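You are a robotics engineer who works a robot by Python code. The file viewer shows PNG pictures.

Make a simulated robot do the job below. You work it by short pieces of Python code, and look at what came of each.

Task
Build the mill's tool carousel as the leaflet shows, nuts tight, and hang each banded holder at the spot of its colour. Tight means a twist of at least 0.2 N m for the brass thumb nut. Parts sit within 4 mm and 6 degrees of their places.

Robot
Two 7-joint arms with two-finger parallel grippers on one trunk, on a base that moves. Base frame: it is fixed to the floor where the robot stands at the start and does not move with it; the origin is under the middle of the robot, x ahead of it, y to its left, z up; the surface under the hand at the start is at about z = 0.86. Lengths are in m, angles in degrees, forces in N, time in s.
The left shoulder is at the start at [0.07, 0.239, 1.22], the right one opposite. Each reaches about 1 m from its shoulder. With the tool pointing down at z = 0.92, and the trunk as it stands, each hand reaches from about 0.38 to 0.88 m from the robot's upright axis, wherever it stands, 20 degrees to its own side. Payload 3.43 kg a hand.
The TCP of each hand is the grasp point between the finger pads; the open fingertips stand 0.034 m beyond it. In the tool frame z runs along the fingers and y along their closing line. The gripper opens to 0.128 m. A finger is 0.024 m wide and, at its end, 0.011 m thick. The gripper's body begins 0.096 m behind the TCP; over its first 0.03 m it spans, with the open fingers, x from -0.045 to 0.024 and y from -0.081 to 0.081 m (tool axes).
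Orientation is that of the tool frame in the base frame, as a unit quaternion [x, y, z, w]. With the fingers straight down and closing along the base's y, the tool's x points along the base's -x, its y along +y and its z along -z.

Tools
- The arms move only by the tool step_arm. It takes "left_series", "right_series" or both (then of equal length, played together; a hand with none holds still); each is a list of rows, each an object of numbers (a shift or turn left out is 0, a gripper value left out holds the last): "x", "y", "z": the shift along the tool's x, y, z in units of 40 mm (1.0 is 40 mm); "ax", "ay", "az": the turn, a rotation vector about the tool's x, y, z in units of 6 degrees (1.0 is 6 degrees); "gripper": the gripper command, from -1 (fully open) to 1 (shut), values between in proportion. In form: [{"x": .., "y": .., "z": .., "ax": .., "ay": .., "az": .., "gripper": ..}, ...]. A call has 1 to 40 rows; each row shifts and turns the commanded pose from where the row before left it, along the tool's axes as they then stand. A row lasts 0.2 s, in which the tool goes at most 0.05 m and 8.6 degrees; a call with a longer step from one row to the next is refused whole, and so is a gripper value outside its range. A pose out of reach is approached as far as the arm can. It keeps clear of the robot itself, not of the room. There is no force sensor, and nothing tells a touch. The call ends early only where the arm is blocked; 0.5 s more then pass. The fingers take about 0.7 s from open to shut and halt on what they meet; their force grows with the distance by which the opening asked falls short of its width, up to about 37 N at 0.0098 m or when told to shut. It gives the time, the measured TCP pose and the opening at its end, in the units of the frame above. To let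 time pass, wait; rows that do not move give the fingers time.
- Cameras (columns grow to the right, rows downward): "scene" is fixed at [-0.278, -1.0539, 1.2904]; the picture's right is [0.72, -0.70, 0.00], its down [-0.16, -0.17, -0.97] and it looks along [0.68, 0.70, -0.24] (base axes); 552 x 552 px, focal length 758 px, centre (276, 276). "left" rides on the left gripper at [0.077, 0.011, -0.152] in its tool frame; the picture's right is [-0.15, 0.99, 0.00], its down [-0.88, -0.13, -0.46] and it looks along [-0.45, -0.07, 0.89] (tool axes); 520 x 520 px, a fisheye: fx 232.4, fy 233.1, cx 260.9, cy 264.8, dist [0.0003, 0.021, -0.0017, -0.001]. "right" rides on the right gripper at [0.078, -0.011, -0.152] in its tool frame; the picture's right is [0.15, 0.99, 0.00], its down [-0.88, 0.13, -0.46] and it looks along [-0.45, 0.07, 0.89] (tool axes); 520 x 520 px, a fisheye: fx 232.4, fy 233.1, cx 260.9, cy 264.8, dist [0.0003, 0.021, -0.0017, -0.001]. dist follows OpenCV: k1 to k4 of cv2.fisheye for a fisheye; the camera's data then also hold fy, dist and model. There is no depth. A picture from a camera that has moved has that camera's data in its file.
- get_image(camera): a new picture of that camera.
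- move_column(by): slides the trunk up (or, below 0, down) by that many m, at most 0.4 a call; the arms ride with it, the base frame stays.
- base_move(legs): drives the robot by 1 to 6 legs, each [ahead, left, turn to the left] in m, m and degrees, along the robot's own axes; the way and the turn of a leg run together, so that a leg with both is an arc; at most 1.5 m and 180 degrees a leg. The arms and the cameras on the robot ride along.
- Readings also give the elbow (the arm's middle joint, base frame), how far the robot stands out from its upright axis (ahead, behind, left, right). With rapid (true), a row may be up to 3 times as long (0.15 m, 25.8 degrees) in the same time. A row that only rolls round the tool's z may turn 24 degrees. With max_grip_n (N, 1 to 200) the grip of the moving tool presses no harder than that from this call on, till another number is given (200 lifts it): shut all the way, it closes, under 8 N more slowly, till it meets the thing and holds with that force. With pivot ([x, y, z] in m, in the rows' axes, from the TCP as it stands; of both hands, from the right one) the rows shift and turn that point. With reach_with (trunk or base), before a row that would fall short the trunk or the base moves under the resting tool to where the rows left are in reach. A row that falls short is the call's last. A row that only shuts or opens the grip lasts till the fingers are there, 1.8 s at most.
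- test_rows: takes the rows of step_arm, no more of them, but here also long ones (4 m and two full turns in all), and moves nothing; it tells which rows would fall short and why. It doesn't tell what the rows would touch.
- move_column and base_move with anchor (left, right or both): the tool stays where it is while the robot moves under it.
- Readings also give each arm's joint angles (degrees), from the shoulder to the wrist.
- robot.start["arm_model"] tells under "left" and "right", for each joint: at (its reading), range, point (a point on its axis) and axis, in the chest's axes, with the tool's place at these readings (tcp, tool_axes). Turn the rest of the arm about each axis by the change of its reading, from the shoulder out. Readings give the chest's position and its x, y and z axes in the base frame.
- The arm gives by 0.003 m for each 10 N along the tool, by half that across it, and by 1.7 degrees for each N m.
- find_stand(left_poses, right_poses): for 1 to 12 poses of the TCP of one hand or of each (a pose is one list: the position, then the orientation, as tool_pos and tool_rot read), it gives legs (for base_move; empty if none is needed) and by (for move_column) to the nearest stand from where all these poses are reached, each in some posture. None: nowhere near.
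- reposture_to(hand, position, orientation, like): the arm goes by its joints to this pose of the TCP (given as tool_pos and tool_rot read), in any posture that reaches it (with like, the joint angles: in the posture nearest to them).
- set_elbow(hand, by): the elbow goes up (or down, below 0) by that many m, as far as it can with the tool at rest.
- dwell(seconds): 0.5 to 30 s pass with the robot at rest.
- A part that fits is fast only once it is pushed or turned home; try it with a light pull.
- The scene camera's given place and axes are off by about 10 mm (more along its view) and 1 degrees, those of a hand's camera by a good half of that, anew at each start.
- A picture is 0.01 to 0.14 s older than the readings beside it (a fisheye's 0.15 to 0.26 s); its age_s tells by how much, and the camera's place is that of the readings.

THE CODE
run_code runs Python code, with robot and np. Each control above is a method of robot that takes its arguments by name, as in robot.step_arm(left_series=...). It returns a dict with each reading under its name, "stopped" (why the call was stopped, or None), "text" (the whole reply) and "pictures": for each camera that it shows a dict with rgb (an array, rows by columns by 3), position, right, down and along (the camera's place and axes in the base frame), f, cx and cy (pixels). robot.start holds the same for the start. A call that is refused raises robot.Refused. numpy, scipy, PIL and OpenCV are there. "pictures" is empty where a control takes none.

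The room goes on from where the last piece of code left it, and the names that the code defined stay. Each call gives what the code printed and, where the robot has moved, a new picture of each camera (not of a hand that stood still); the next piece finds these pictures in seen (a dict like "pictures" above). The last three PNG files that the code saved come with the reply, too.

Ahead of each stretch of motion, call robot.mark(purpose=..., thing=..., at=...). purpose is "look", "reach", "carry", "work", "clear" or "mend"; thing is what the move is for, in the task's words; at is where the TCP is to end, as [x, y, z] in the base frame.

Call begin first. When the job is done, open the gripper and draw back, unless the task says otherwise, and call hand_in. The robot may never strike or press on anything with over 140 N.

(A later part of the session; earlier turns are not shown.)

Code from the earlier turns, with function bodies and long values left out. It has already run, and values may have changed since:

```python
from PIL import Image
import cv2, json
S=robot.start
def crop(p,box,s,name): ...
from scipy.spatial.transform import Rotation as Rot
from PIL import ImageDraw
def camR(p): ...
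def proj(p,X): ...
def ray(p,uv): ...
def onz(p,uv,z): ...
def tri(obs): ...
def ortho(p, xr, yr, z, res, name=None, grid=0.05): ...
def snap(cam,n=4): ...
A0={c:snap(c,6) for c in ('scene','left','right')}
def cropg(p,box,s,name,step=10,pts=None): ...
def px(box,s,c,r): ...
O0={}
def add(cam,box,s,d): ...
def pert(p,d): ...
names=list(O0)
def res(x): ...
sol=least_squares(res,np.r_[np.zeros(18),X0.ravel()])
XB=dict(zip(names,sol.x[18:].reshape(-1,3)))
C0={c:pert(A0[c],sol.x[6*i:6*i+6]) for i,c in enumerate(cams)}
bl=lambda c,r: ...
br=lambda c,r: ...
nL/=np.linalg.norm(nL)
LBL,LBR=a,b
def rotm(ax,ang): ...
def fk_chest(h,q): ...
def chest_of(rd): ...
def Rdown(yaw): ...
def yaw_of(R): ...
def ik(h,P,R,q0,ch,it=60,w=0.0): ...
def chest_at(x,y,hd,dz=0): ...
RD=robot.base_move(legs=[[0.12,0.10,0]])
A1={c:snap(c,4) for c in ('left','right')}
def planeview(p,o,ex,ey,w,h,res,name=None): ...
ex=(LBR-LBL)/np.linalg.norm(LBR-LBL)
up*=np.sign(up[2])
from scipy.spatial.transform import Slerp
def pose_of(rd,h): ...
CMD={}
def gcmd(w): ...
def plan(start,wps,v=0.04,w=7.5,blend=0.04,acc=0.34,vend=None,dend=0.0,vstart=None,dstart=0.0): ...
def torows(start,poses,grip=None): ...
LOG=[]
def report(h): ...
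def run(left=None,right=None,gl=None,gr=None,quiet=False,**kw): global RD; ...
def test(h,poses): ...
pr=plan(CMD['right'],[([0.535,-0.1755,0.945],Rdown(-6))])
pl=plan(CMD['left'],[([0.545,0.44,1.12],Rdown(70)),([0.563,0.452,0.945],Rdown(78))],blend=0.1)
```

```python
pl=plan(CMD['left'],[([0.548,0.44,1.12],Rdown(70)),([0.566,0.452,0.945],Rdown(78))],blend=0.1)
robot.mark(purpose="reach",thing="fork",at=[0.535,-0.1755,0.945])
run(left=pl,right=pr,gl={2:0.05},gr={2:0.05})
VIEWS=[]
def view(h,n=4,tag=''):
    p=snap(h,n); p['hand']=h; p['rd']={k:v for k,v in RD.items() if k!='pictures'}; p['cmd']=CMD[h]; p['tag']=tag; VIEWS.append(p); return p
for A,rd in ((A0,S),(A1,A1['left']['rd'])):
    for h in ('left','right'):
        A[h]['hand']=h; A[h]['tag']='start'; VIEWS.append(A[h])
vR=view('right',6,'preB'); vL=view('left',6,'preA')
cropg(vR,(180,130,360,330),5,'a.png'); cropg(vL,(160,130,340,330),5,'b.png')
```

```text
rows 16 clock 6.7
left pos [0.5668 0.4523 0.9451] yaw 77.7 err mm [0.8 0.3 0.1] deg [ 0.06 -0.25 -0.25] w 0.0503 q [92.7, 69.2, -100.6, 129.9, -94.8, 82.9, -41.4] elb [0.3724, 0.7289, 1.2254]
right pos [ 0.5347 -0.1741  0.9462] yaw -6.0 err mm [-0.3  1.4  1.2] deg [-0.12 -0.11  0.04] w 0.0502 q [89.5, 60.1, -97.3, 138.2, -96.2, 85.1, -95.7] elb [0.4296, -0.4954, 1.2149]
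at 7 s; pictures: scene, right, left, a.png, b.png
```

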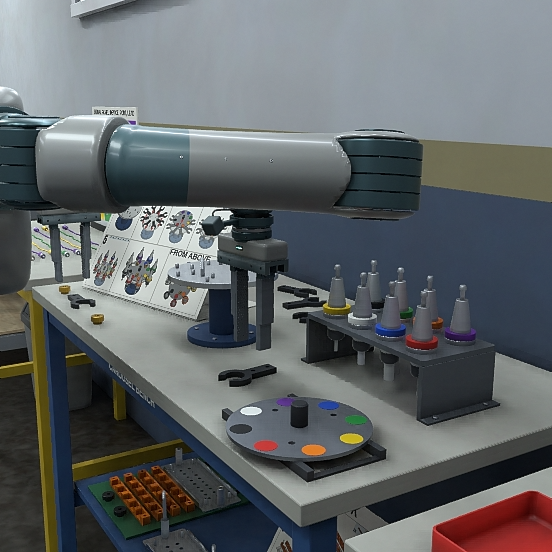

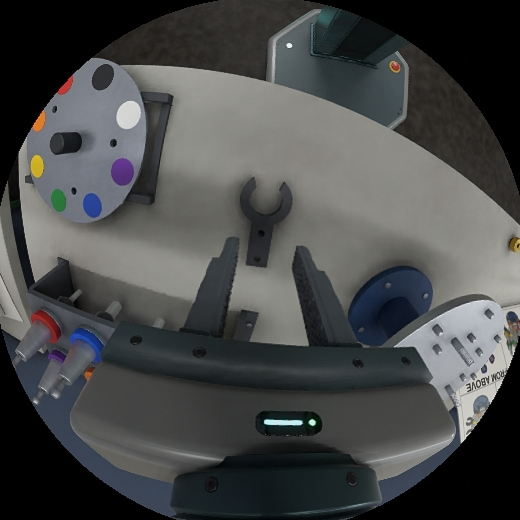

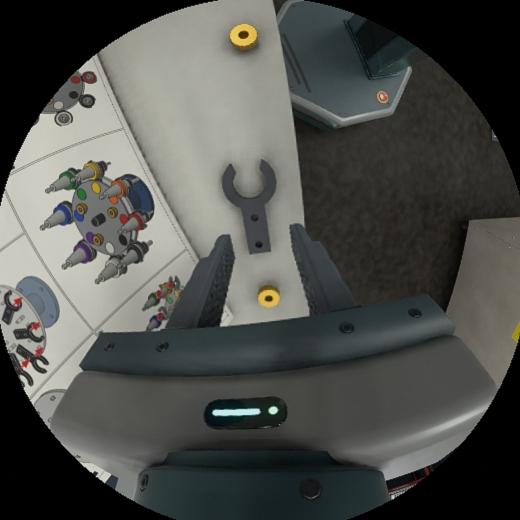

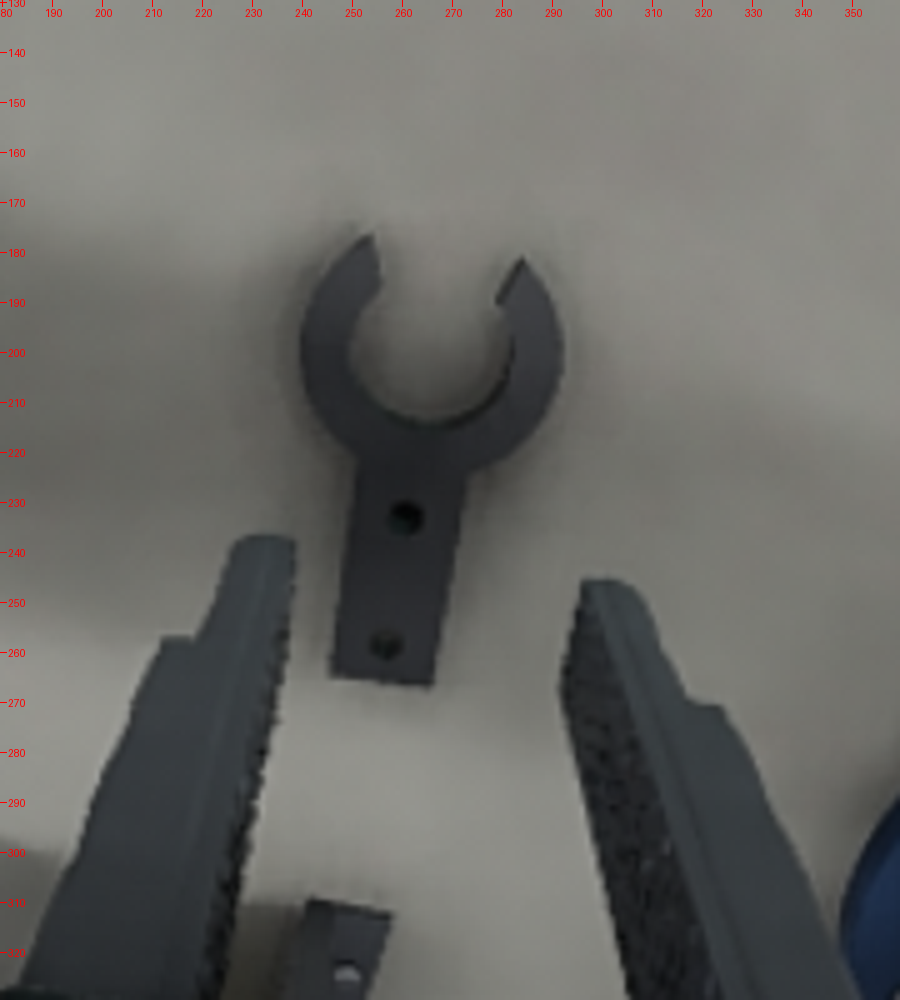

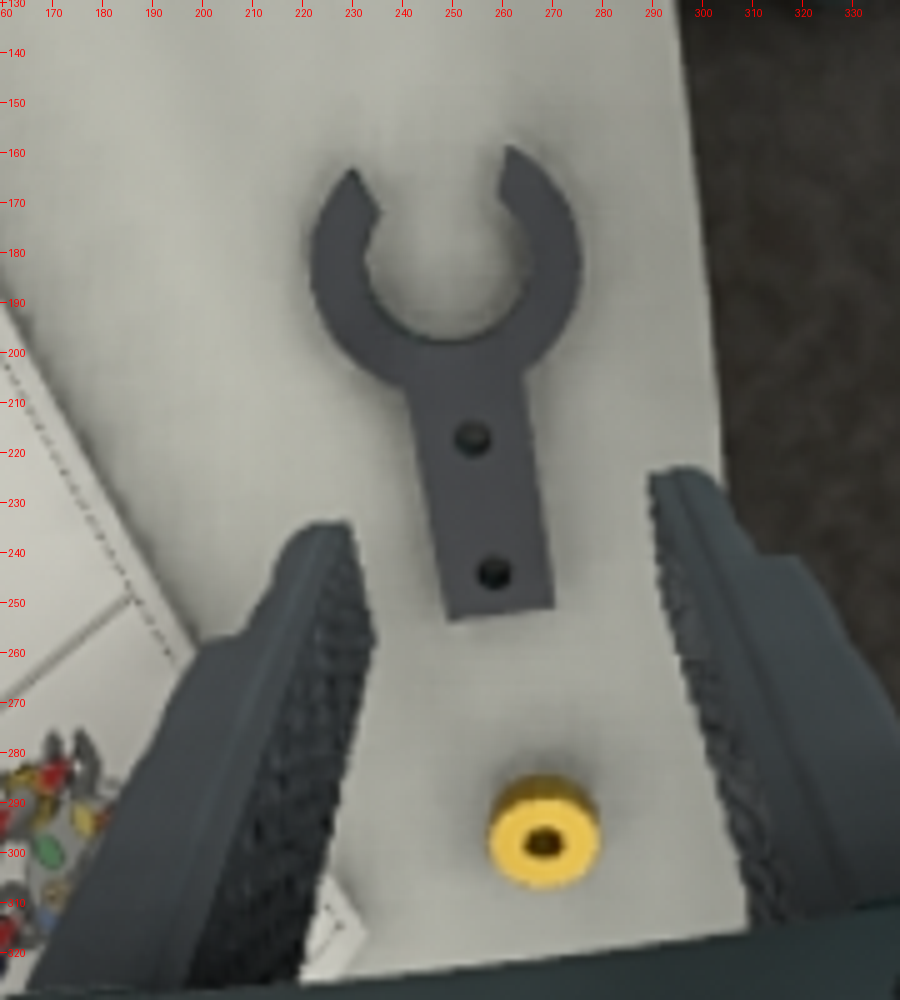

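```python
MOUNT={}
for h in ('left','right'):
    ts=[];Rs=[]
    for p in VIEWS:
        if p['hand']!=h: continue
        tp,tR=pose_of(p['rd'],h); ts.append(tR.T@(p['position']-tp)); Rs.append(tR.T@camR(p))
    print(h,np.round(ts,4)); MOUNT[h]=(np.mean(ts,0),Rot.from_matrix(np.array(Rs)).mean().as_matrix()); print(np.round(MOUNT[h][1],4))
def toolpose(p):
    h=p['hand']; R=camR(p)@MOUNT[h][1].T; return p['position']-R@MOUNT[h][0],R
def fingerpts(w): return np.array([[sx*0.012,sy*(w/2+t),0.034] for sx in (1,-1) for sy in(-1,1) for t in (0,0.011)])
for i,(p,nm) in enumerate(((vR,'a.png'),(vL,'b.png'))):
    tp,tR=toolpose(p); uv=proj(p,tp+fingerpts(0.0502)@tR.T); print(np.round(uv,1))
    cropg(p,(205,205,325,285),10,nm,5,uv)
ortho(vL,(0.52,0.61),(0.37,0.50),0.862,0.0001,'c.png',0.01);
```

```text
left [[ 0.0788  0.012  -0.1539]
 [ 0.0783  0.0122 -0.1501]
 [ 0.0762  0.0116 -0.1528]]
[[-1.474e-01 -8.802e-01 -4.511e-01]
 [ 9.891e-01 -1.310e-01 -6.750e-02]
 [ 4.000e-04 -4.561e-01  8.899e-01]]
right [[ 0.0787 -0.0108 -0.1523]
 [ 0.0777 -0.0115 -0.1523]
 [ 0.0773 -0.0086 -0.1525]]
[[ 0.145  -0.8807 -0.4509]
 [ 0.9894  0.1284  0.0674]
 [-0.0015 -0.4559  0.89  ]]
[[232.  230.7]
 [219.3 229.1]
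 [290.2 238.7]
 [302.5 240.5]
 [229.5 256.1]
 [217.4 254.5]
 [285.  263.4]
 [296.8 265. ]]
[[229.6 238.9]
 [217.4 240.7]
 [287.8 230.6]
 [300.5 229. ]
 [235.  263.5]
 [223.2 265.1]
 [290.5 256.1]
 [302.6 254.5]]
at 7 s; pictures: a.png, b.png, c.png
```

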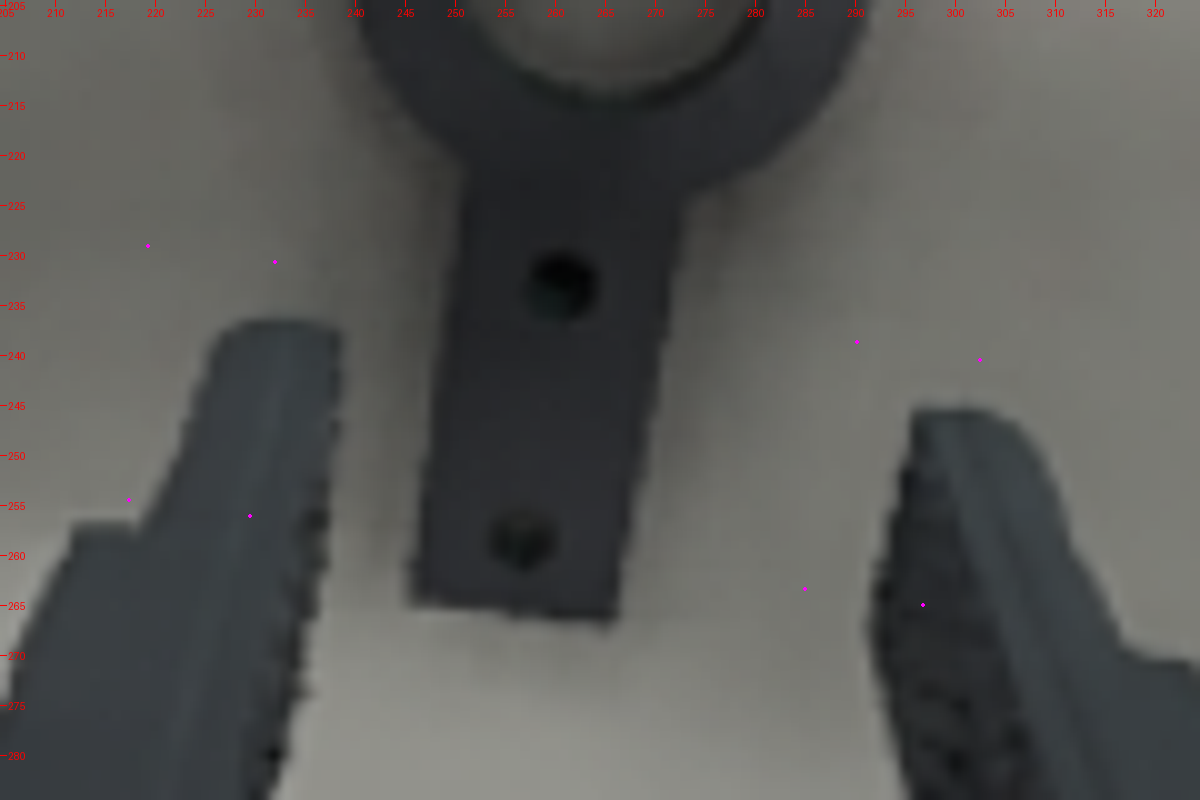

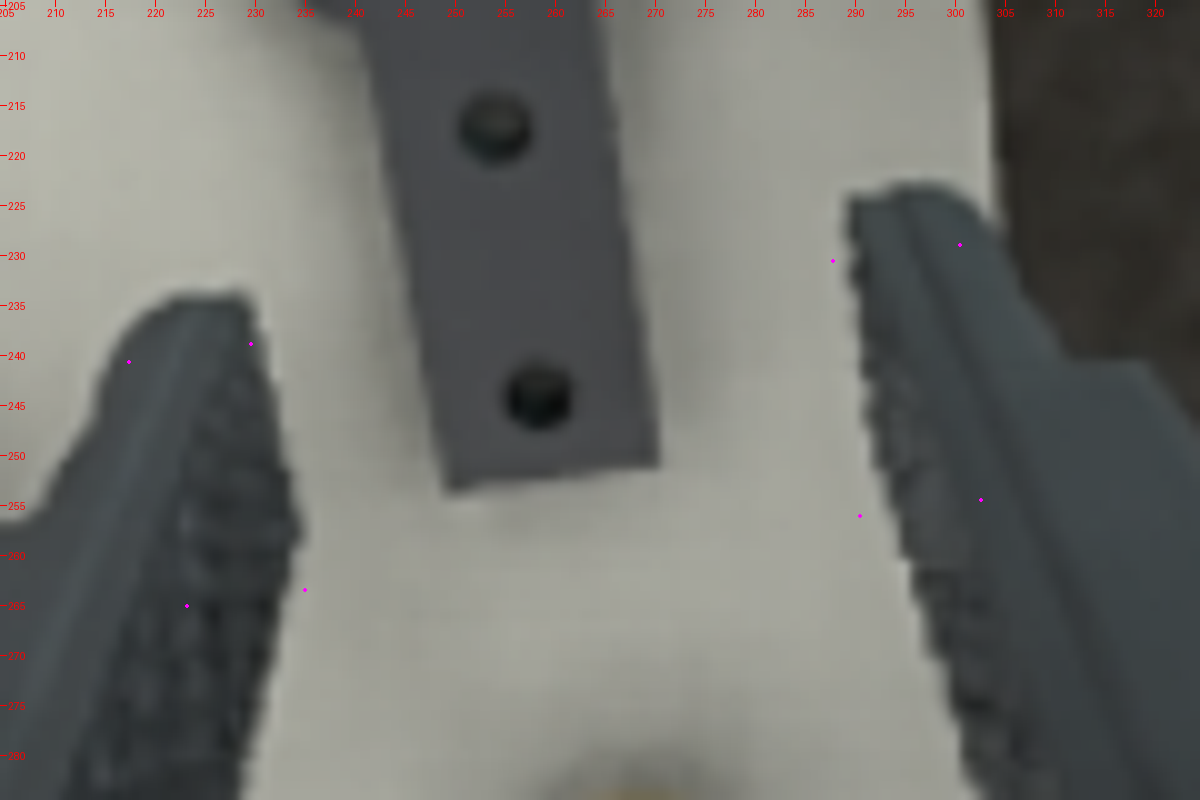

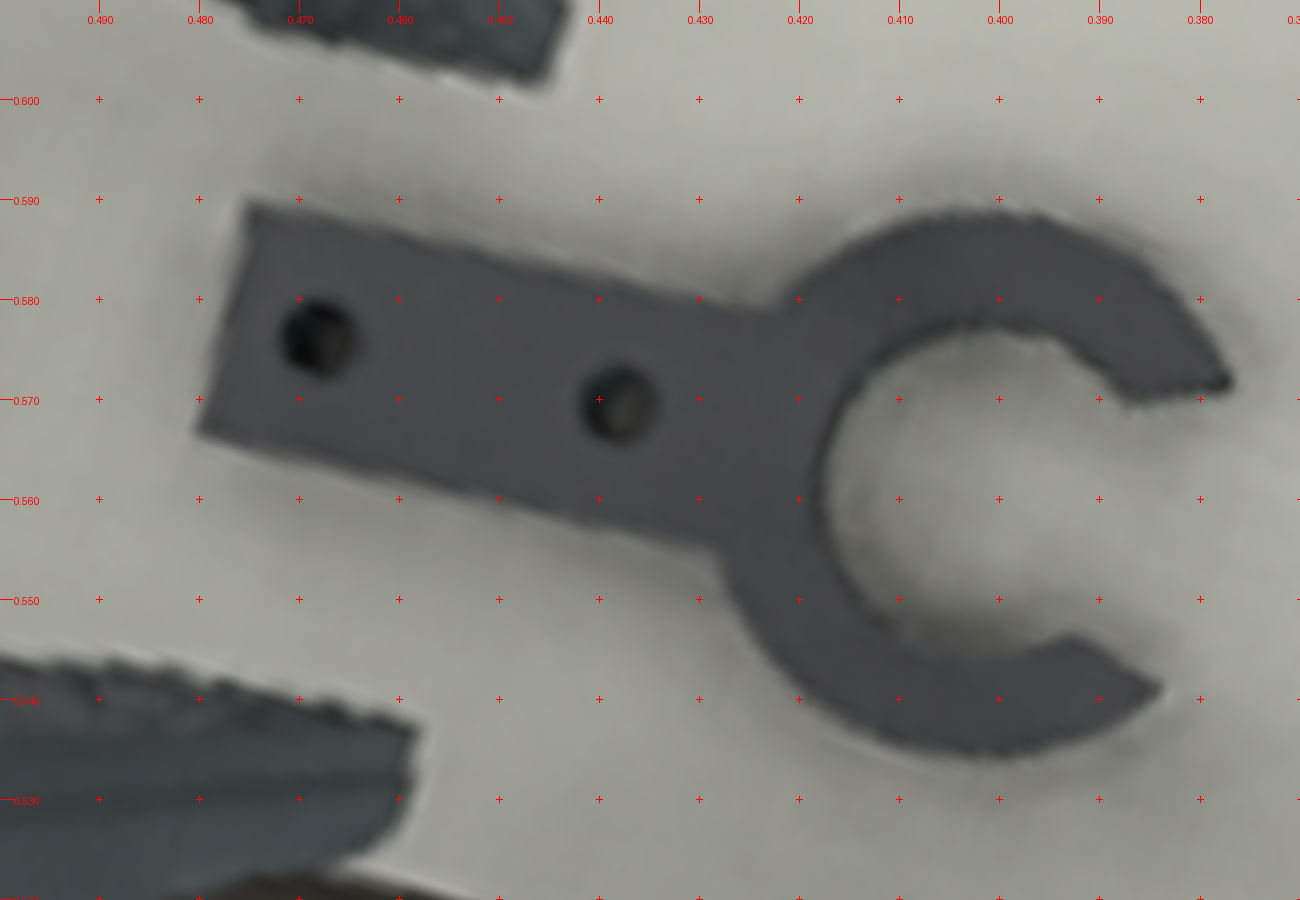

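```python
from scipy.ndimage import map_coordinates, gaussian_filter1d
MOUNT['left']=(np.array([0.077,0.011,-0.152]),MOUNT['left'][1]); MOUNT['right']=(np.array([0.078,-0.011,-0.152]),MOUNT['right'][1])
PAR={}; PRI={}
def setp(k,v,sig,mean=None):
    PAR[k]=np.array(v,float); PRI[k]=(np.array(v if mean is None else mean,float),np.broadcast_to(np.array(sig,float),PAR[k].shape).copy())
RV=lambda r:Rot.from_rotvec(r).as_matrix()
def regview(p):
    p['id']='v%d'%len(REG); REG.append(p)
    if p['hand']!='scene':
        t1,R1=toolpose(p); t2,R2=pose_of(p['rd'],p['hand'])
        p['tp']=(t1+t2)/2; p['tR']=Rot.from_matrix(np.array([R1,R1,R2])).mean().as_matrix(); p['w']=p['rd'][p['hand']+'_gripper_width']
        setp(p['id'],np.zeros(6),[0.0006]*3+[0.002]*3)
    p['f32']=p['rgb'].astype(np.float32); return p
def vtool(p,P=None):
    P=P or PAR; d=P[p['id']]; return p['tp']+d[:3],RV(d[3:])@p['tR']
def cam(p,P=None):
    P=P or PAR; h=p['hand']; q={k:p[k] for k in('f','cx','cy','fy','dist','model','rgb') if k in p}
    if h=='scene':
        d=P['scene']; q['position']=A0['scene']['position']+d[:3]; R=RV(d[3:])@camR(A0['scene'])
    else:
        tp,tR=vtool(p,P); m=P['m'+h]; q['position']=tp+tR@(MOUNT[h][0]+m[:3]); R=tR@RV(m[3:])@MOUNT[h][1]
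    q['right'],q['down'],q['along']=R.T; return q
def vdeps(p): return ['scene'] if p['hand']=='scene' else [p['id'],'m'+p['hand']]
REG=[]
setp('scene',sol.x[:6],[0.012]*3+[0.015]*3,np.zeros(6))
for h in('left','right'): setp('m'+h,np.zeros(6),[0.004]*3+[0.009]*3)
A0['scene']['hand']='scene'; A0['scene']['tag']='start'; regview(A0['scene'])
for p in VIEWS: regview(p)
setp('fing',[0.0115,0.0,0.034],[0.001,0.0004,0.0004])
setp('tab',[0.851],0.01)
# fork shape: half width, tail, head centre (from outer hole), Rout, Rin, thickness, hole spacing, hole radius
setp('fshape',[0.012,0.040,0.038,0.0275,0.017,0.010,0.030,0.0038],[0.001,0.002,0.002,0.002,0.002,0.002,0.001,0.001])
def fork_local(s):
    hw,tl,hc,Ro,Ri,th,hs,hr=s; P=[];N=[];K=[]
    for x in np.linspace(-0.037,0.009,14):
        for sg in(1,-1): P.append([x,sg*hw]);N.append([0,sg]);K.append(0)
    for y in np.linspace(-0.009,0.009,7): P.append([-tl,y]);N.append([-1,0]);K.append(0)
    for a in np.radians(np.r_[np.linspace(45,145,14),-np.linspace(45,145,14)]):
        P.append([hc+Ro*np.cos(a),Ro*np.sin(a)]);N.append([np.cos(a),np.sin(a)]);K.append(0)
    for a in np.radians(np.linspace(62,298,22)):
        P.append([hc+Ri*np.cos(a),Ri*np.sin(a)]);N.append([-np.cos(a),-np.sin(a)]);K.append(0)
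    for cx_ in(0,-hs):
        for a in np.radians(np.arange(0,360,45)):
            P.append([cx_+hr*np.cos(a),hr*np.sin(a)]);N.append([np.cos(a),np.sin(a)]);K.append(1)
    return np.array(P),np.array(N),np.array(K)
def Rz(a): return np.array([[np.cos(a),-np.sin(a),0],[np.sin(a),np.cos(a),0],[0,0,1]])
class Fork:
    # frame: origin at the outer hole on the underside, x toward the mouth
    def __init__(s,name,mode='table'): s.name=name; s.mode=mode; s.deps=[name,'fshape']+(['tab'] if mode=='table' else ['disc'] if mode=='disc' else [])
    def frame(s,P,p):
        v=P[s.name]
        if s.mode=='table': return np.array([v[0],v[1],P['tab'][0]]),Rz(v[2])
        if s.mode=='disc': return np.array([v[0],v[1],P['disc'][2]]),Rz(v[2])
        tp,tR=vtool(p,P); return tp+tR@v[:3],tR@RV(v[3:6])@s.R0
    def pts(s,P,p,flag=None):
        L,N,K=fork_local(P['fshape']); o,R=s.frame(P,p); th=P['fshape'][5]
        X=o+np.c_[L,np.full(len(L),th)]@R.T; Nw=np.c_[N,np.zeros(len(L))]@R.T
        if flag is None: flag=(((cam(p,P)['position']-X)*Nw).sum(1)>0)&(K==0)
        return X-flag[:,None]*th*R[:,2],Nw,flag,np.ones(len(L)),K
def circ(c,r,n,a0=0):
    a=a0+np.arange(n)*2*np.pi/n; N=np.c_[np.cos(a),np.sin(a),np.zeros(n)]; return np.array(c)+r*N,N
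COLS=['red','black','white','purple','blue','green','yellow','orange']
setp('lshape',[0.0795,0.015,0.098,0.058,0.004],0.003)
class Lid:
    def __init__(s,name): s.name=name; s.deps=[name,'lshape']
    def frame(s,P,p): v=P[s.name]; return v[:3],Rz(v[3])
    def pts(s,P,p,flag=None):
        o,R=s.frame(P,p); rs,r,Ro,rh,hr=P['lshape']; Xs=[];Ns=[]
        for k in range(8):
            a=-k*np.pi/4; X,N=circ([rs*np.cos(a),rs*np.sin(a),0],r,12); Xs.append(X);Ns.append(N)
        X=np.vstack(Xs);N=np.vstack(Ns); return o+X@R.T,N@R.T,None,np.zeros(len(X)),np.full(len(X),2)
class Disc:
    name='disc'; deps=['disc']
    def pts(s,P,p,flag=None):
        v=P['disc']; X,N=circ(v[:3],v[3],90); ok=np.ones(len(X))
        if flag is None:
            c=cam(p,P); vis=((c['position']-X)*N).sum(1)>0; d=np.linalg.norm(proj(c,X)-proj(c,X-[0,0,0.01]),axis=1)
            n2=proj(c,X+0.001*N)-proj(c,X); flag=vis
        return X,N,flag,np.where(flag,np.nan,0),np.full(len(X),3)
setp('nshape',[0.013,0.016,0.003],0.003)
class Nut:
    def __init__(s,name): s.name=name; s.deps=[name,'nshape','tab']
    def pts(s,P,p,flag=None):
        v=P[s.name]; r,h,hr=P['nshape']; X,N=circ([v[0],v[1],P['tab'][0]+h],r,24)
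        if flag is None: flag=((cam(p,P)['position']-X)*N).sum(1)>0
        return X,N,flag,np.zeros(len(X)),np.full(len(X),4)
def gmask(p):
    m=np.zeros(p['rgb'].shape[:2],np.uint8)
    if p['hand']=='scene': return m
    c=cam(p); tp,tR=vtool(p); w=p['w']
    def hull(bx):
        g=np.array([[x,y,z] for x in np.linspace(*bx[0],3) for y in np.linspace(*bx[1],3) for z in np.linspace(*bx[2],3)])
        cv2.fillConvexPoly(m,cv2.convexHull(proj(c,tp+g@tR.T).round().astype(np.int32)),1)
    for sg in(1,-1):
        hull([(-0.012,0.012),(sg*w/2,sg*(w/2+0.012)),(-0.01,0.034)])
        for z0,z1 in((-0.04,0.0),(-0.07,-0.04),(-0.096,-0.07)): hull([(-0.012,0.013),(sg*w/2,sg*(w/2+0.018)),(z0,z1)])
    for y in np.arange(-0.085,0.08,0.017): hull([(-0.06,0.025),(y,y+0.017),(-0.16,-0.096)])
    yy,xx=np.mgrid[:520,:520]; m[np.hypot(xx-260,yy-260)>250]=1
    return cv2.dilate(m,np.ones((5,5),np.uint8))
MEAS={}
def measure(p,ob,rng=2.5,gmin=6,extra=None):
    c=cam(p); X,N,flag,pol,K=ob.pts(PAR,p); uv=proj(c,X)
    up_=np.array([0,0,1.]) if not hasattr(ob,'frame') else ob.frame(PAR,p)[1][:,2]
    Tn=np.cross(up_,N); t2=proj(c,X+1e-4*Tn)-uv; t2/=np.linalg.norm(t2,axis=1)[:,None]
    n2=np.c_[t2[:,1],-t2[:,0]]; n2*=np.sign(((proj(c,X+1e-4*N)-uv)*n2).sum(1))[:,None]
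    if 'mask' not in p or p.get('maskfresh')!=PAR.get('m'+p['hand'],np.zeros(1)).round(3).tobytes():
        p['mask']=gmask(p); p['maskfresh']=PAR.get('m'+p['hand'],np.zeros(1)).round(3).tobytes()
    H=p['rgb'].shape[0]; ok=(uv>4).all(1)&(uv<H-5).all(1)&~np.isnan(pol)
    ui=np.clip(uv.round().astype(int),0,H-1); ok&=p['mask'][ui[:,1],ui[:,0]]==0
    if extra is not None: ok&=extra(X,uv,K)
    ts=np.arange(-rng-1.5,rng+1.51,0.25); G=0
    for off in(-0.7,0,0.7):
        q=(uv[:,None]+ts[None,:,None]*n2[:,None]+off*t2[:,None]).astype(np.float32)
        G=G+cv2.remap(p['f32'],q[...,0],q[...,1],cv2.INTER_CUBIC)/3
    G=gaussian_filter1d(G,2.0,axis=1,order=1,mode='nearest')*4
    g=np.where(pol[:,None]==1,np.maximum(G.mean(2),0),np.sqrt((G**2).mean(2)))
    out=[]
    for i in np.where(ok)[0]:
        gi=g[i]; inner=np.abs(ts)<=rng; j=np.argmax(gi*inner*np.exp(-0.5*(ts/(rng*1.0))**2))
        while 0<j<len(ts)-1 and max(gi[j-1],gi[j+1])>gi[j]: j+=1 if gi[j+1]>gi[j-1] else -1
        if abs(ts[j])>=rng or gi[j]<(gmin if K[i]!=1 else gmin*0.6): continue
        a,b,c_=gi[j-1],gi[j],gi[j+1]; t=ts[j]+0.25*0.5*(a-c_)/(a-2*b+c_-1e-9)
        out.append((i,t,gi[j]))
    if len(out)<5: MEAS.pop((p['id'],ob.name),None); return 0
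    o=np.array(out); idx=o[:,0].astype(int)
    sig=np.where(K[idx]==1,0.5,0.3)
    MEAS[(p['id'],ob.name)]=dict(p=p,ob=ob,idx=idx,flag=flag,uv=uv[idx]+o[:,1:2]*n2[idx],n=n2[idx],sig=sig,K=K[idx],deps=vdeps(p)+ob.deps+['bias'],edge=True)
    return len(idx)
setp('bias',[0,0,0],0.3)
def mres(m,P):
    if 'fn' in m: return m['fn'](P)
    p=m['p']; X=m['ob'].pts(P,p,m['flag'] if m['flag'] is not None else False)[0][m['idx']]
    b=P['bias'][['scene','left','right'].index(p['hand'])]*(m['K']==0)
    return (((proj(cam(p,P),X)-m['uv'])*m['n']).sum(1)+b)/m['sig']
def addpt(p,key,fn,deps,uv,sig=0.5):
    uv=np.array(uv,float)
    MEAS[(p['id'],key)]=dict(p=p,fn=lambda P:((proj(cam(p,P),fn(P))-uv)/sig).ravel(),deps=vdeps(p)+deps)
def solve(free=None,keys=None,it=4,verbose=True):
    ms=[MEAS[k] for k in (keys or MEAS)]
    names=[k for k in PAR if any(k in m['deps'] for m in ms) and (free is None or k in free)]
    ms=[m for m in ms if any(k in names for k in m['deps'])]
    off=dict(zip(names,np.cumsum([0]+[len(PAR[k]) for k in names]))); n=sum(len(PAR[k]) for k in names)
    for _ in range(it):
        Hh=np.zeros((n,n)); b=np.zeros(n)
        for k in names:
            s=slice(off[k],off[k]+len(PAR[k])); Hh[s,s]+=np.diag(PRI[k][1]**-2.); b[s]-=(PAR[k]-PRI[k][0])/PRI[k][1]**2
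        for m in ms:
            r=mres(m,PAR); cols=[];J=[]
            for k in dict.fromkeys(m['deps']):
                if k not in off: continue
                for j in range(len(PAR[k])):
                    P2=dict(PAR); v=PAR[k].copy(); v[j]+=1e-6; P2[k]=v; J.append((mres(m,P2)-r)/1e-6); cols.append(off[k]+j)
            J=np.array(J).T; w=1/(1+(r/1.5)**2) if m.get('edge') else 1/(1+(r/4)**2); m['r']=r
            Hh[np.ix_(cols,cols)]+=J.T@(J*w[:,None]); b[cols]-=J.T@(w*r)
        dx=np.linalg.solve(Hh,b)
        for k in names: PAR[k]=PAR[k]+dx[off[k]:off[k]+len(PAR[k])]
    sd=np.sqrt(np.diag(np.linalg.inv(Hh))); global SD; SD={k:sd[off[k]:off[k]+len(PAR[k])] for k in names}
def show(*ks):
    for k in ks: print(k,np.round(PAR[k],4),'+-',np.round(SD.get(k,0),4))
def fingobs(p,sx,sy,uv):
    def fn(P):
        tp,tR=vtool(p,P); f=P['fing']; return tp+tR@np.array([sx*f[0],sy*(p['w']/2+f[1]),f[2]])
    addpt(p,'fing%d%d'%(sx,sy),fn,['fing'],uv,0.4 if sx>0 else 0.8)
fingobs(vR,1,-1,(238.6,237.0));fingobs(vR,1,1,(295.7,245.3));fingobs(vR,-1,1,(291.3,266.5))
fingobs(vL,1,-1,(229.5,233.7));fingobs(vL,-1,-1,(235,258));fingobs(vL,1,1,(289,224.1))
p=A0['left'];fingobs(p,1,1,(333.8,218.5));fingobs(p,-1,1,(334.2,243.2));fingobs(p,1,-1,(187.2,241.2));fingobs(p,-1,-1,(193.5,263.2))
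p=A0['right'];fingobs(p,1,-1,(195.9,232.5));fingobs(p,1,1,(336.7,250.9));fingobs(p,-1,1,(330.5,272.5))
# hand-read points to start from
for k in names:
    setp('X'+k,XB[k],0.05)
    for c,uv in O0[k]: addpt(A0[c],'X'+k,(lambda P,k=k:P['X'+k]),['X'+k],uv,0.5)
addpt(vR,'XBo',lambda P:P['XBo'],['XBo'],(260.5,233.2)); addpt(vR,'XBi',lambda P:P['XBi'],['XBi'],(256.7,258.4))
for k,uv in dict(white=(128,115),purple=(122,172),blue=(92,205),green=(58,200),black=(102,77)).items(): addpt(vR,'X'+k,(lambda P,k=k:P['X'+k]),['X'+k],uv,1)
addpt(vL,'Xn1',lambda P:P['Xn1'],['Xn1'],(243,34),1)
solve(it=6); show('mleft','mright','scene','fing','XBo','XBi','Xn1','Xred','Xblue','Xo0','Xo4')
```

```text
mleft [-0.005   0.0002  0.001  -0.0005 -0.0031  0.01  ] +- [0.0008 0.0007 0.001  0.003  0.0034 0.0021]
mright [ 0.0071 -0.0052 -0.0022  0.0012 -0.0096  0.0059] +- [0.0008 0.0007 0.0011 0.0032 0.0035 0.0023]
scene [ 0.0122  0.0068  0.002   0.0062 -0.0131 -0.0047] +- [0.0033 0.0036 0.0053 0.0034 0.005  0.0022]
fing [0.0113 0.0002 0.034 ] +- [0.0002 0.0002 0.0004]
XBo [ 0.5334 -0.1781  0.865 ] +- [0.001  0.0008 0.0018]
XBi [ 0.5633 -0.1813  0.8656] +- [0.0011 0.0008 0.0019]
Xn1 [0.5119 0.2641 0.8711] +- [0.001  0.0011 0.002 ]
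Xred [ 0.3415 -0.4101  0.8739] +- [0.0013 0.0013 0.002 ]
Xblue [ 0.4958 -0.3778  0.8743] +- [0.0012 0.0012 0.0019]
Xo0 [0.5485 0.0392 0.9897] +- [0.001  0.0009 0.0017]
Xo4 [ 0.7283 -0.0025  0.9899] +- [0.0016 0.0011 0.002 ]
at 7 s; pictures: none, as the robot has not moved
```

```python
ortho(cam(A1['right']),(0.76,1.06),(-0.36,0.26),0.865,0.0005,'a.png',0.02)
ortho(cam(A1['left']),(0.76,1.06),(-0.36,0.26),0.865,0.0005,'b.png',0.02)
ortho(cam(vL),(0.46,0.66),(0.22,0.60),0.865,0.0003,'c.png',0.02);
```

```text
at 7 s; pictures: a.png, b.png, c.png
```

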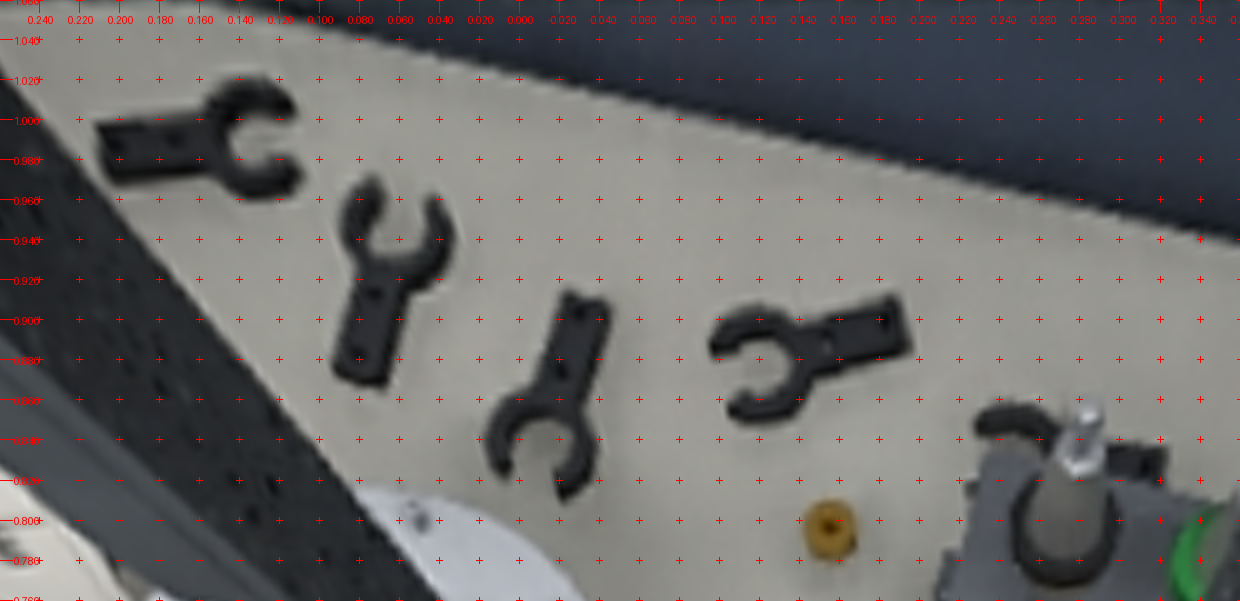

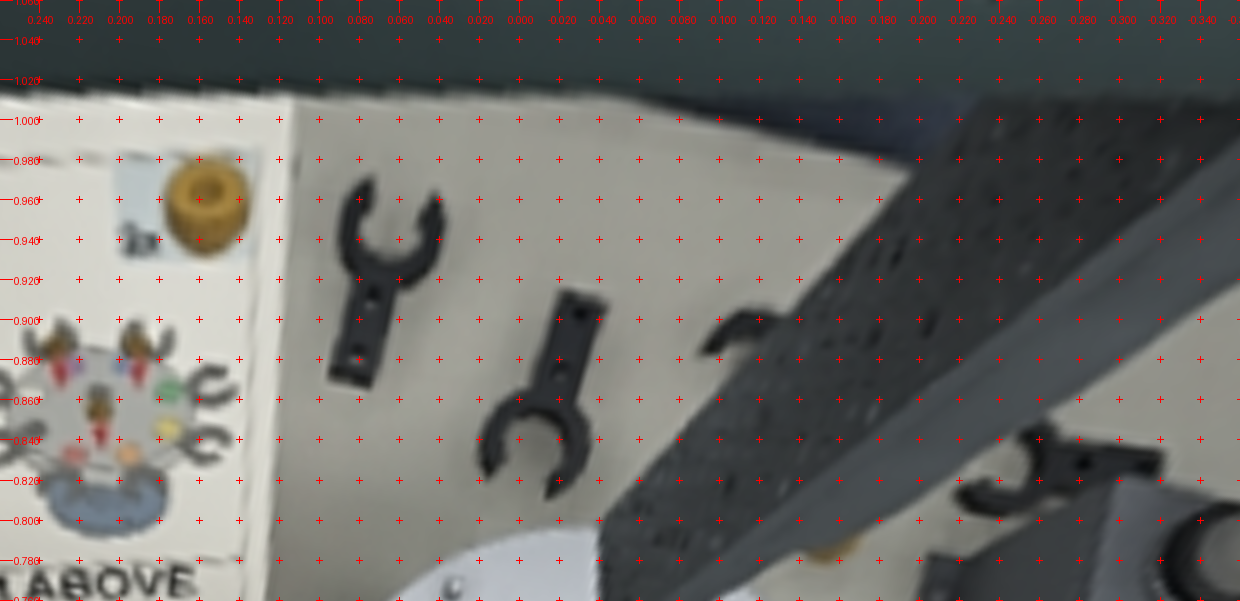

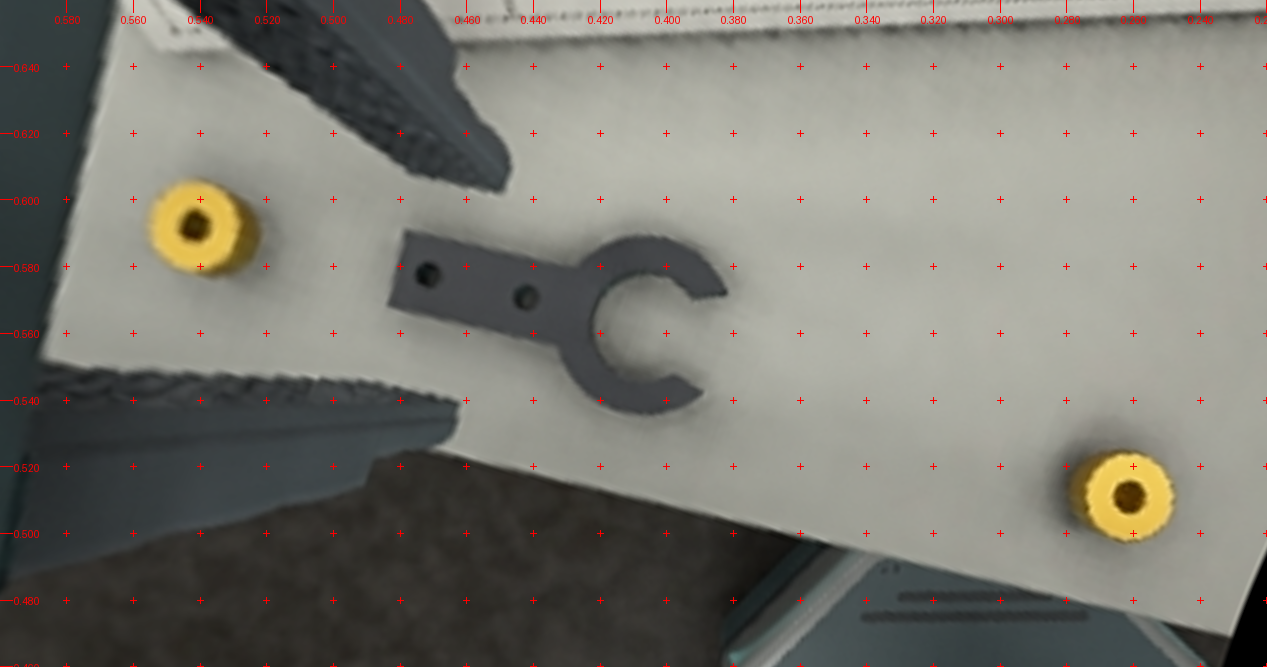

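```python
PAR['tab'][:]=0.855
F0=dict(A=(0.5708,0.442,-102.5),B=(0.5334,-0.1781,174),C=(0.8745,-0.0212,162),D=(0.8875,-0.155,106),E=(0.912,0.0725,-15.5),F=(0.828,-0.282,88),G=(0.9895,0.171,-84))
OBJ={}
for k,(x,y,a) in F0.items(): setp('f'+k,[x,y,np.radians(a)],[0.02,0.02,0.3]); OBJ['f'+k]=Fork('f'+k)
lc=np.mean([PAR['X'+k] for k in COLS],0); d=PAR['Xred']-lc
setp('lid',[*lc,np.arctan2(d[1],d[0])],[0.02,0.02,0.02,0.3]); OBJ['lid']=Lid('lid'); PAR['lshape'][0]=np.linalg.norm(d)
dc=np.mean([PAR['Xi%d'%k] for k in range(8)],0)
setp('disc',[dc[0],dc[1],dc[2]-0.004,0.103],0.01); OBJ['disc']=Disc()
for k,v in dict(n1=(0.5115,0.264),n2=(0.591,0.5385),n3=(0.794,-0.154)).items(): setp(k,v,0.02); OBJ[k]=Nut(k)
def overlay(p,box,s,name,obs=None):
    pts=[m['uv'] for k,m in MEAS.items() if m['p'] is p and m.get('edge') and (obs is None or k[1] in obs)]
    cropg(p,box,s,name,10)
    I=Image.open(name); d=ImageDraw.Draw(I)
    for k,m in MEAS.items():
        if m['p'] is p and m.get('edge') and (obs is None or k[1] in obs):
            X=m['ob'].pts(PAR,p,m['flag'] if m['flag'] is not None else False)[0][m['idx']]
            for u,v in m['uv']: c=(u-box[0]+.5)*s;r=(v-box[1]+.5)*s; d.ellipse([c-1,r-1,c+1,r+1],fill=(0,255,0))
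            for u,v in proj(cam(p),X): c=(u-box[0]+.5)*s;r=(v-box[1]+.5)*s; d.ellipse([c-1,r-1,c+1,r+1],fill=(255,0,255))
    I.save(name)
VIS={A0['scene']['id']:['fB','lid','disc'],A0['left']['id']:['fA','fB','lid','disc','n1','n2','n3'],A0['right']['id']:['fA','fB','fC','fD','lid','n1','n3'],
 A1['left']['id']:['fA','fB','fC','fE','lid','disc','n1','n2'],A1['right']['id']:['fA','fB','fC','fD','fE','fG','lid','disc','n1','n3'],vR['id']:['fB','lid','disc'],vL['id']:['fA','n1','n2']}
def stats():
    for k,m in MEAS.items():
        if m.get('edge'):
            r=mres(m,PAR)*m['sig']; print(k,len(r),'%.2f'%(1.48*np.median(np.abs(r))),end=' | ')
    print()
for rng in (2.5,2.0,1.5):
    for p in REG:
        for k in VIS[p['id']]: measure(p,OBJ[k],rng)
    solve(it=3)
stats(); show('mleft','mright','scene','fing','tab','fshape','lid','lshape','disc','nshape','bias','n1','n2','n3',*['f'+k for k in F0],*[p['id'] for p in REG[1:]])
overlay(vR,(20,50,330,290),4,'a.png'); overlay(A1['right'],(230,140,420,350),5,'b.png'); overlay(vR,(360,270,520,430),6,'c.png')
```

```text
('v0', 'fB') 88 0.14 | ('v0', 'lid') 93 0.25 | ('v0', 'disc') 45 0.14 | ('v1', 'fA') 100 0.14 | ('v1', 'fB') 101 0.11 | ('v1', 'lid') 95 0.14 | ('v1', 'disc') 59 0.26 | ('v1', 'n1') 24 0.10 | ('v1', 'n2') 19 0.22 | ('v1', 'n3') 18 0.14 | ('v2', 'fA') 92 0.15 | ('v2', 'fB') 100 0.16 | ('v2', 'fC') 89 0.09 | ('v2', 'fD') 95 0.17 | ('v2', 'lid') 94 0.15 | ('v2', 'n1') 19 0.20 | ('v2', 'n3') 19 0.28 | ('v3', 'fA') 101 0.11 | ('v3', 'fB') 101 0.12 | ('v3', 'fC') 97 0.19 | ('v3', 'fE') 97 0.22 | ('v3', 'lid') 76 0.12 | ('v3', 'disc') 53 0.15 | ('v3', 'n1') 24 0.33 | ('v3', 'n2') 23 0.18 | ('v4', 'fA') 94 0.12 | ('v4', 'fB') 101 0.17 | ('v4', 'fC') 98 0.13 | ('v4', 'fD') 96 0.15 | ('v4', 'fE') 97 0.10 | ('v4', 'fG')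 90 0.12 | ('v4', 'lid') 92 0.13 | ('v4', 'disc') 40 0.17 | ('v4', 'n1') 21 0.23 | ('v4', 'n3') 18 0.35 | ('v5', 'fB') 99 0.15 | ('v5', 'lid') 65 0.17 | ('v5', 'disc') 7 0.06 | ('v6', 'fA') 98 0.19 | ('v6', 'n1') 24 0.18 | ('v6', 'n2') 24 0.22 | 
mleft [-0.006   0.0005  0.0003  0.0008  0.0029  0.0096] +- [0.0005 0.0004 0.0009 0.0015 0.0014 0.0015]
mright [ 0.0068 -0.0051 -0.0024  0.0016 -0.0072  0.0065] +- [0.0005 0.0003 0.001  0.0012 0.0013 0.0015]
scene [ 0.0118  0.009   0.0028  0.0063 -0.013  -0.0056] +- [0.0017 0.0016 0.0015 0.0008 0.0009 0.0012]
fing [0.0113 0.0002 0.034 ] +- [0.0002 0.0002 0.0004]
tab [0.8568] +- [0.0011]
fshape [0.012  0.0398 0.0361 0.0269 0.0163 0.0093 0.0299 0.0035] +- [0.0001 0.0002 0.0002 0.0001 0.0001 0.0002 0.0002 0.0001]
lid [ 0.4174 -0.3938  0.8757 -2.9341] +- [0.0007 0.0005 0.0011 0.0012]
lshape [0.0789 0.0148 0.098  0.058  0.004 ] +- [0.0001 0.     0.003  0.003  0.003 ]
disc [0.6378 0.0182 0.9861 0.1034] +- [0.0005 0.0003 0.001  0.0001]
nshape [0.0124 0.0162 0.003 ] +- [0.     0.0003 0.003 ]
bias [-0.0048  0.0076 -0.0192] +- [0.0676 0.0275 0.0239]
n1 [0.5113 0.2636] +- [0.0005 0.0004]
n2 [0.5895 0.535 ] +- [0.0006 0.0007]
n3 [ 0.7912 -0.1539] +- [0.0007 0.0005]
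fA [ 0.5699  0.4409 -1.7967] +- [0.0005 0.0006 0.0017]
fB [ 0.5323 -0.1787  3.0331] +- [0.0005 0.0003 0.0016]
fC [ 0.8722 -0.0194  2.8204] +- [0.0007 0.0005 0.0031]
fD [ 0.8878 -0.1519  1.8619] +- [0.0007 0.0006 0.0043]
fE [ 0.9099  0.0739 -0.2641] +- [0.0007 0.0005 0.0035]
fF [ 0.828  -0.282   1.5359] +- 0
fG [ 0.988   0.1717 -1.4791] +- [0.0008 0.0007 0.0075]
v1 [ 0.0006 -0.0002  0.0002  0.0003 -0.001  -0.0011] +- [0.0004 0.0004 0.0004 0.0014 0.0014 0.0011]
v2 [-0.0001  0.      0.0005  0.0005 -0.0016 -0.0005] +- [0.0004 0.0004 0.0004 0.0012 0.0013 0.0011]
v3 [ 0.0008  0.0006  0.0004 -0.0014  0.0006  0.0007] +- [0.0004 0.0004 0.0004 0.0014 0.0014 0.0011]
v4 [-0.0001  0.0011 -0.0001  0.0014 -0.0002  0.0011] +- [0.0004 0.0004 0.0004 0.0012 0.0013 0.0011]
v5 [-0.0008 -0.0008 -0.001  -0.0012  0.0016 -0.0007] +- [0.0003 0.0003 0.0004 0.0013 0.0014 0.0011]
v6 [-0.0005 -0.0008 -0.0001 -0.0004  0.001   0.0011] +- [0.0005 0.0005 0.0004 0.0017 0.0019 0.0012]
at 7 s; pictures: a.png, b.png, c.png
```

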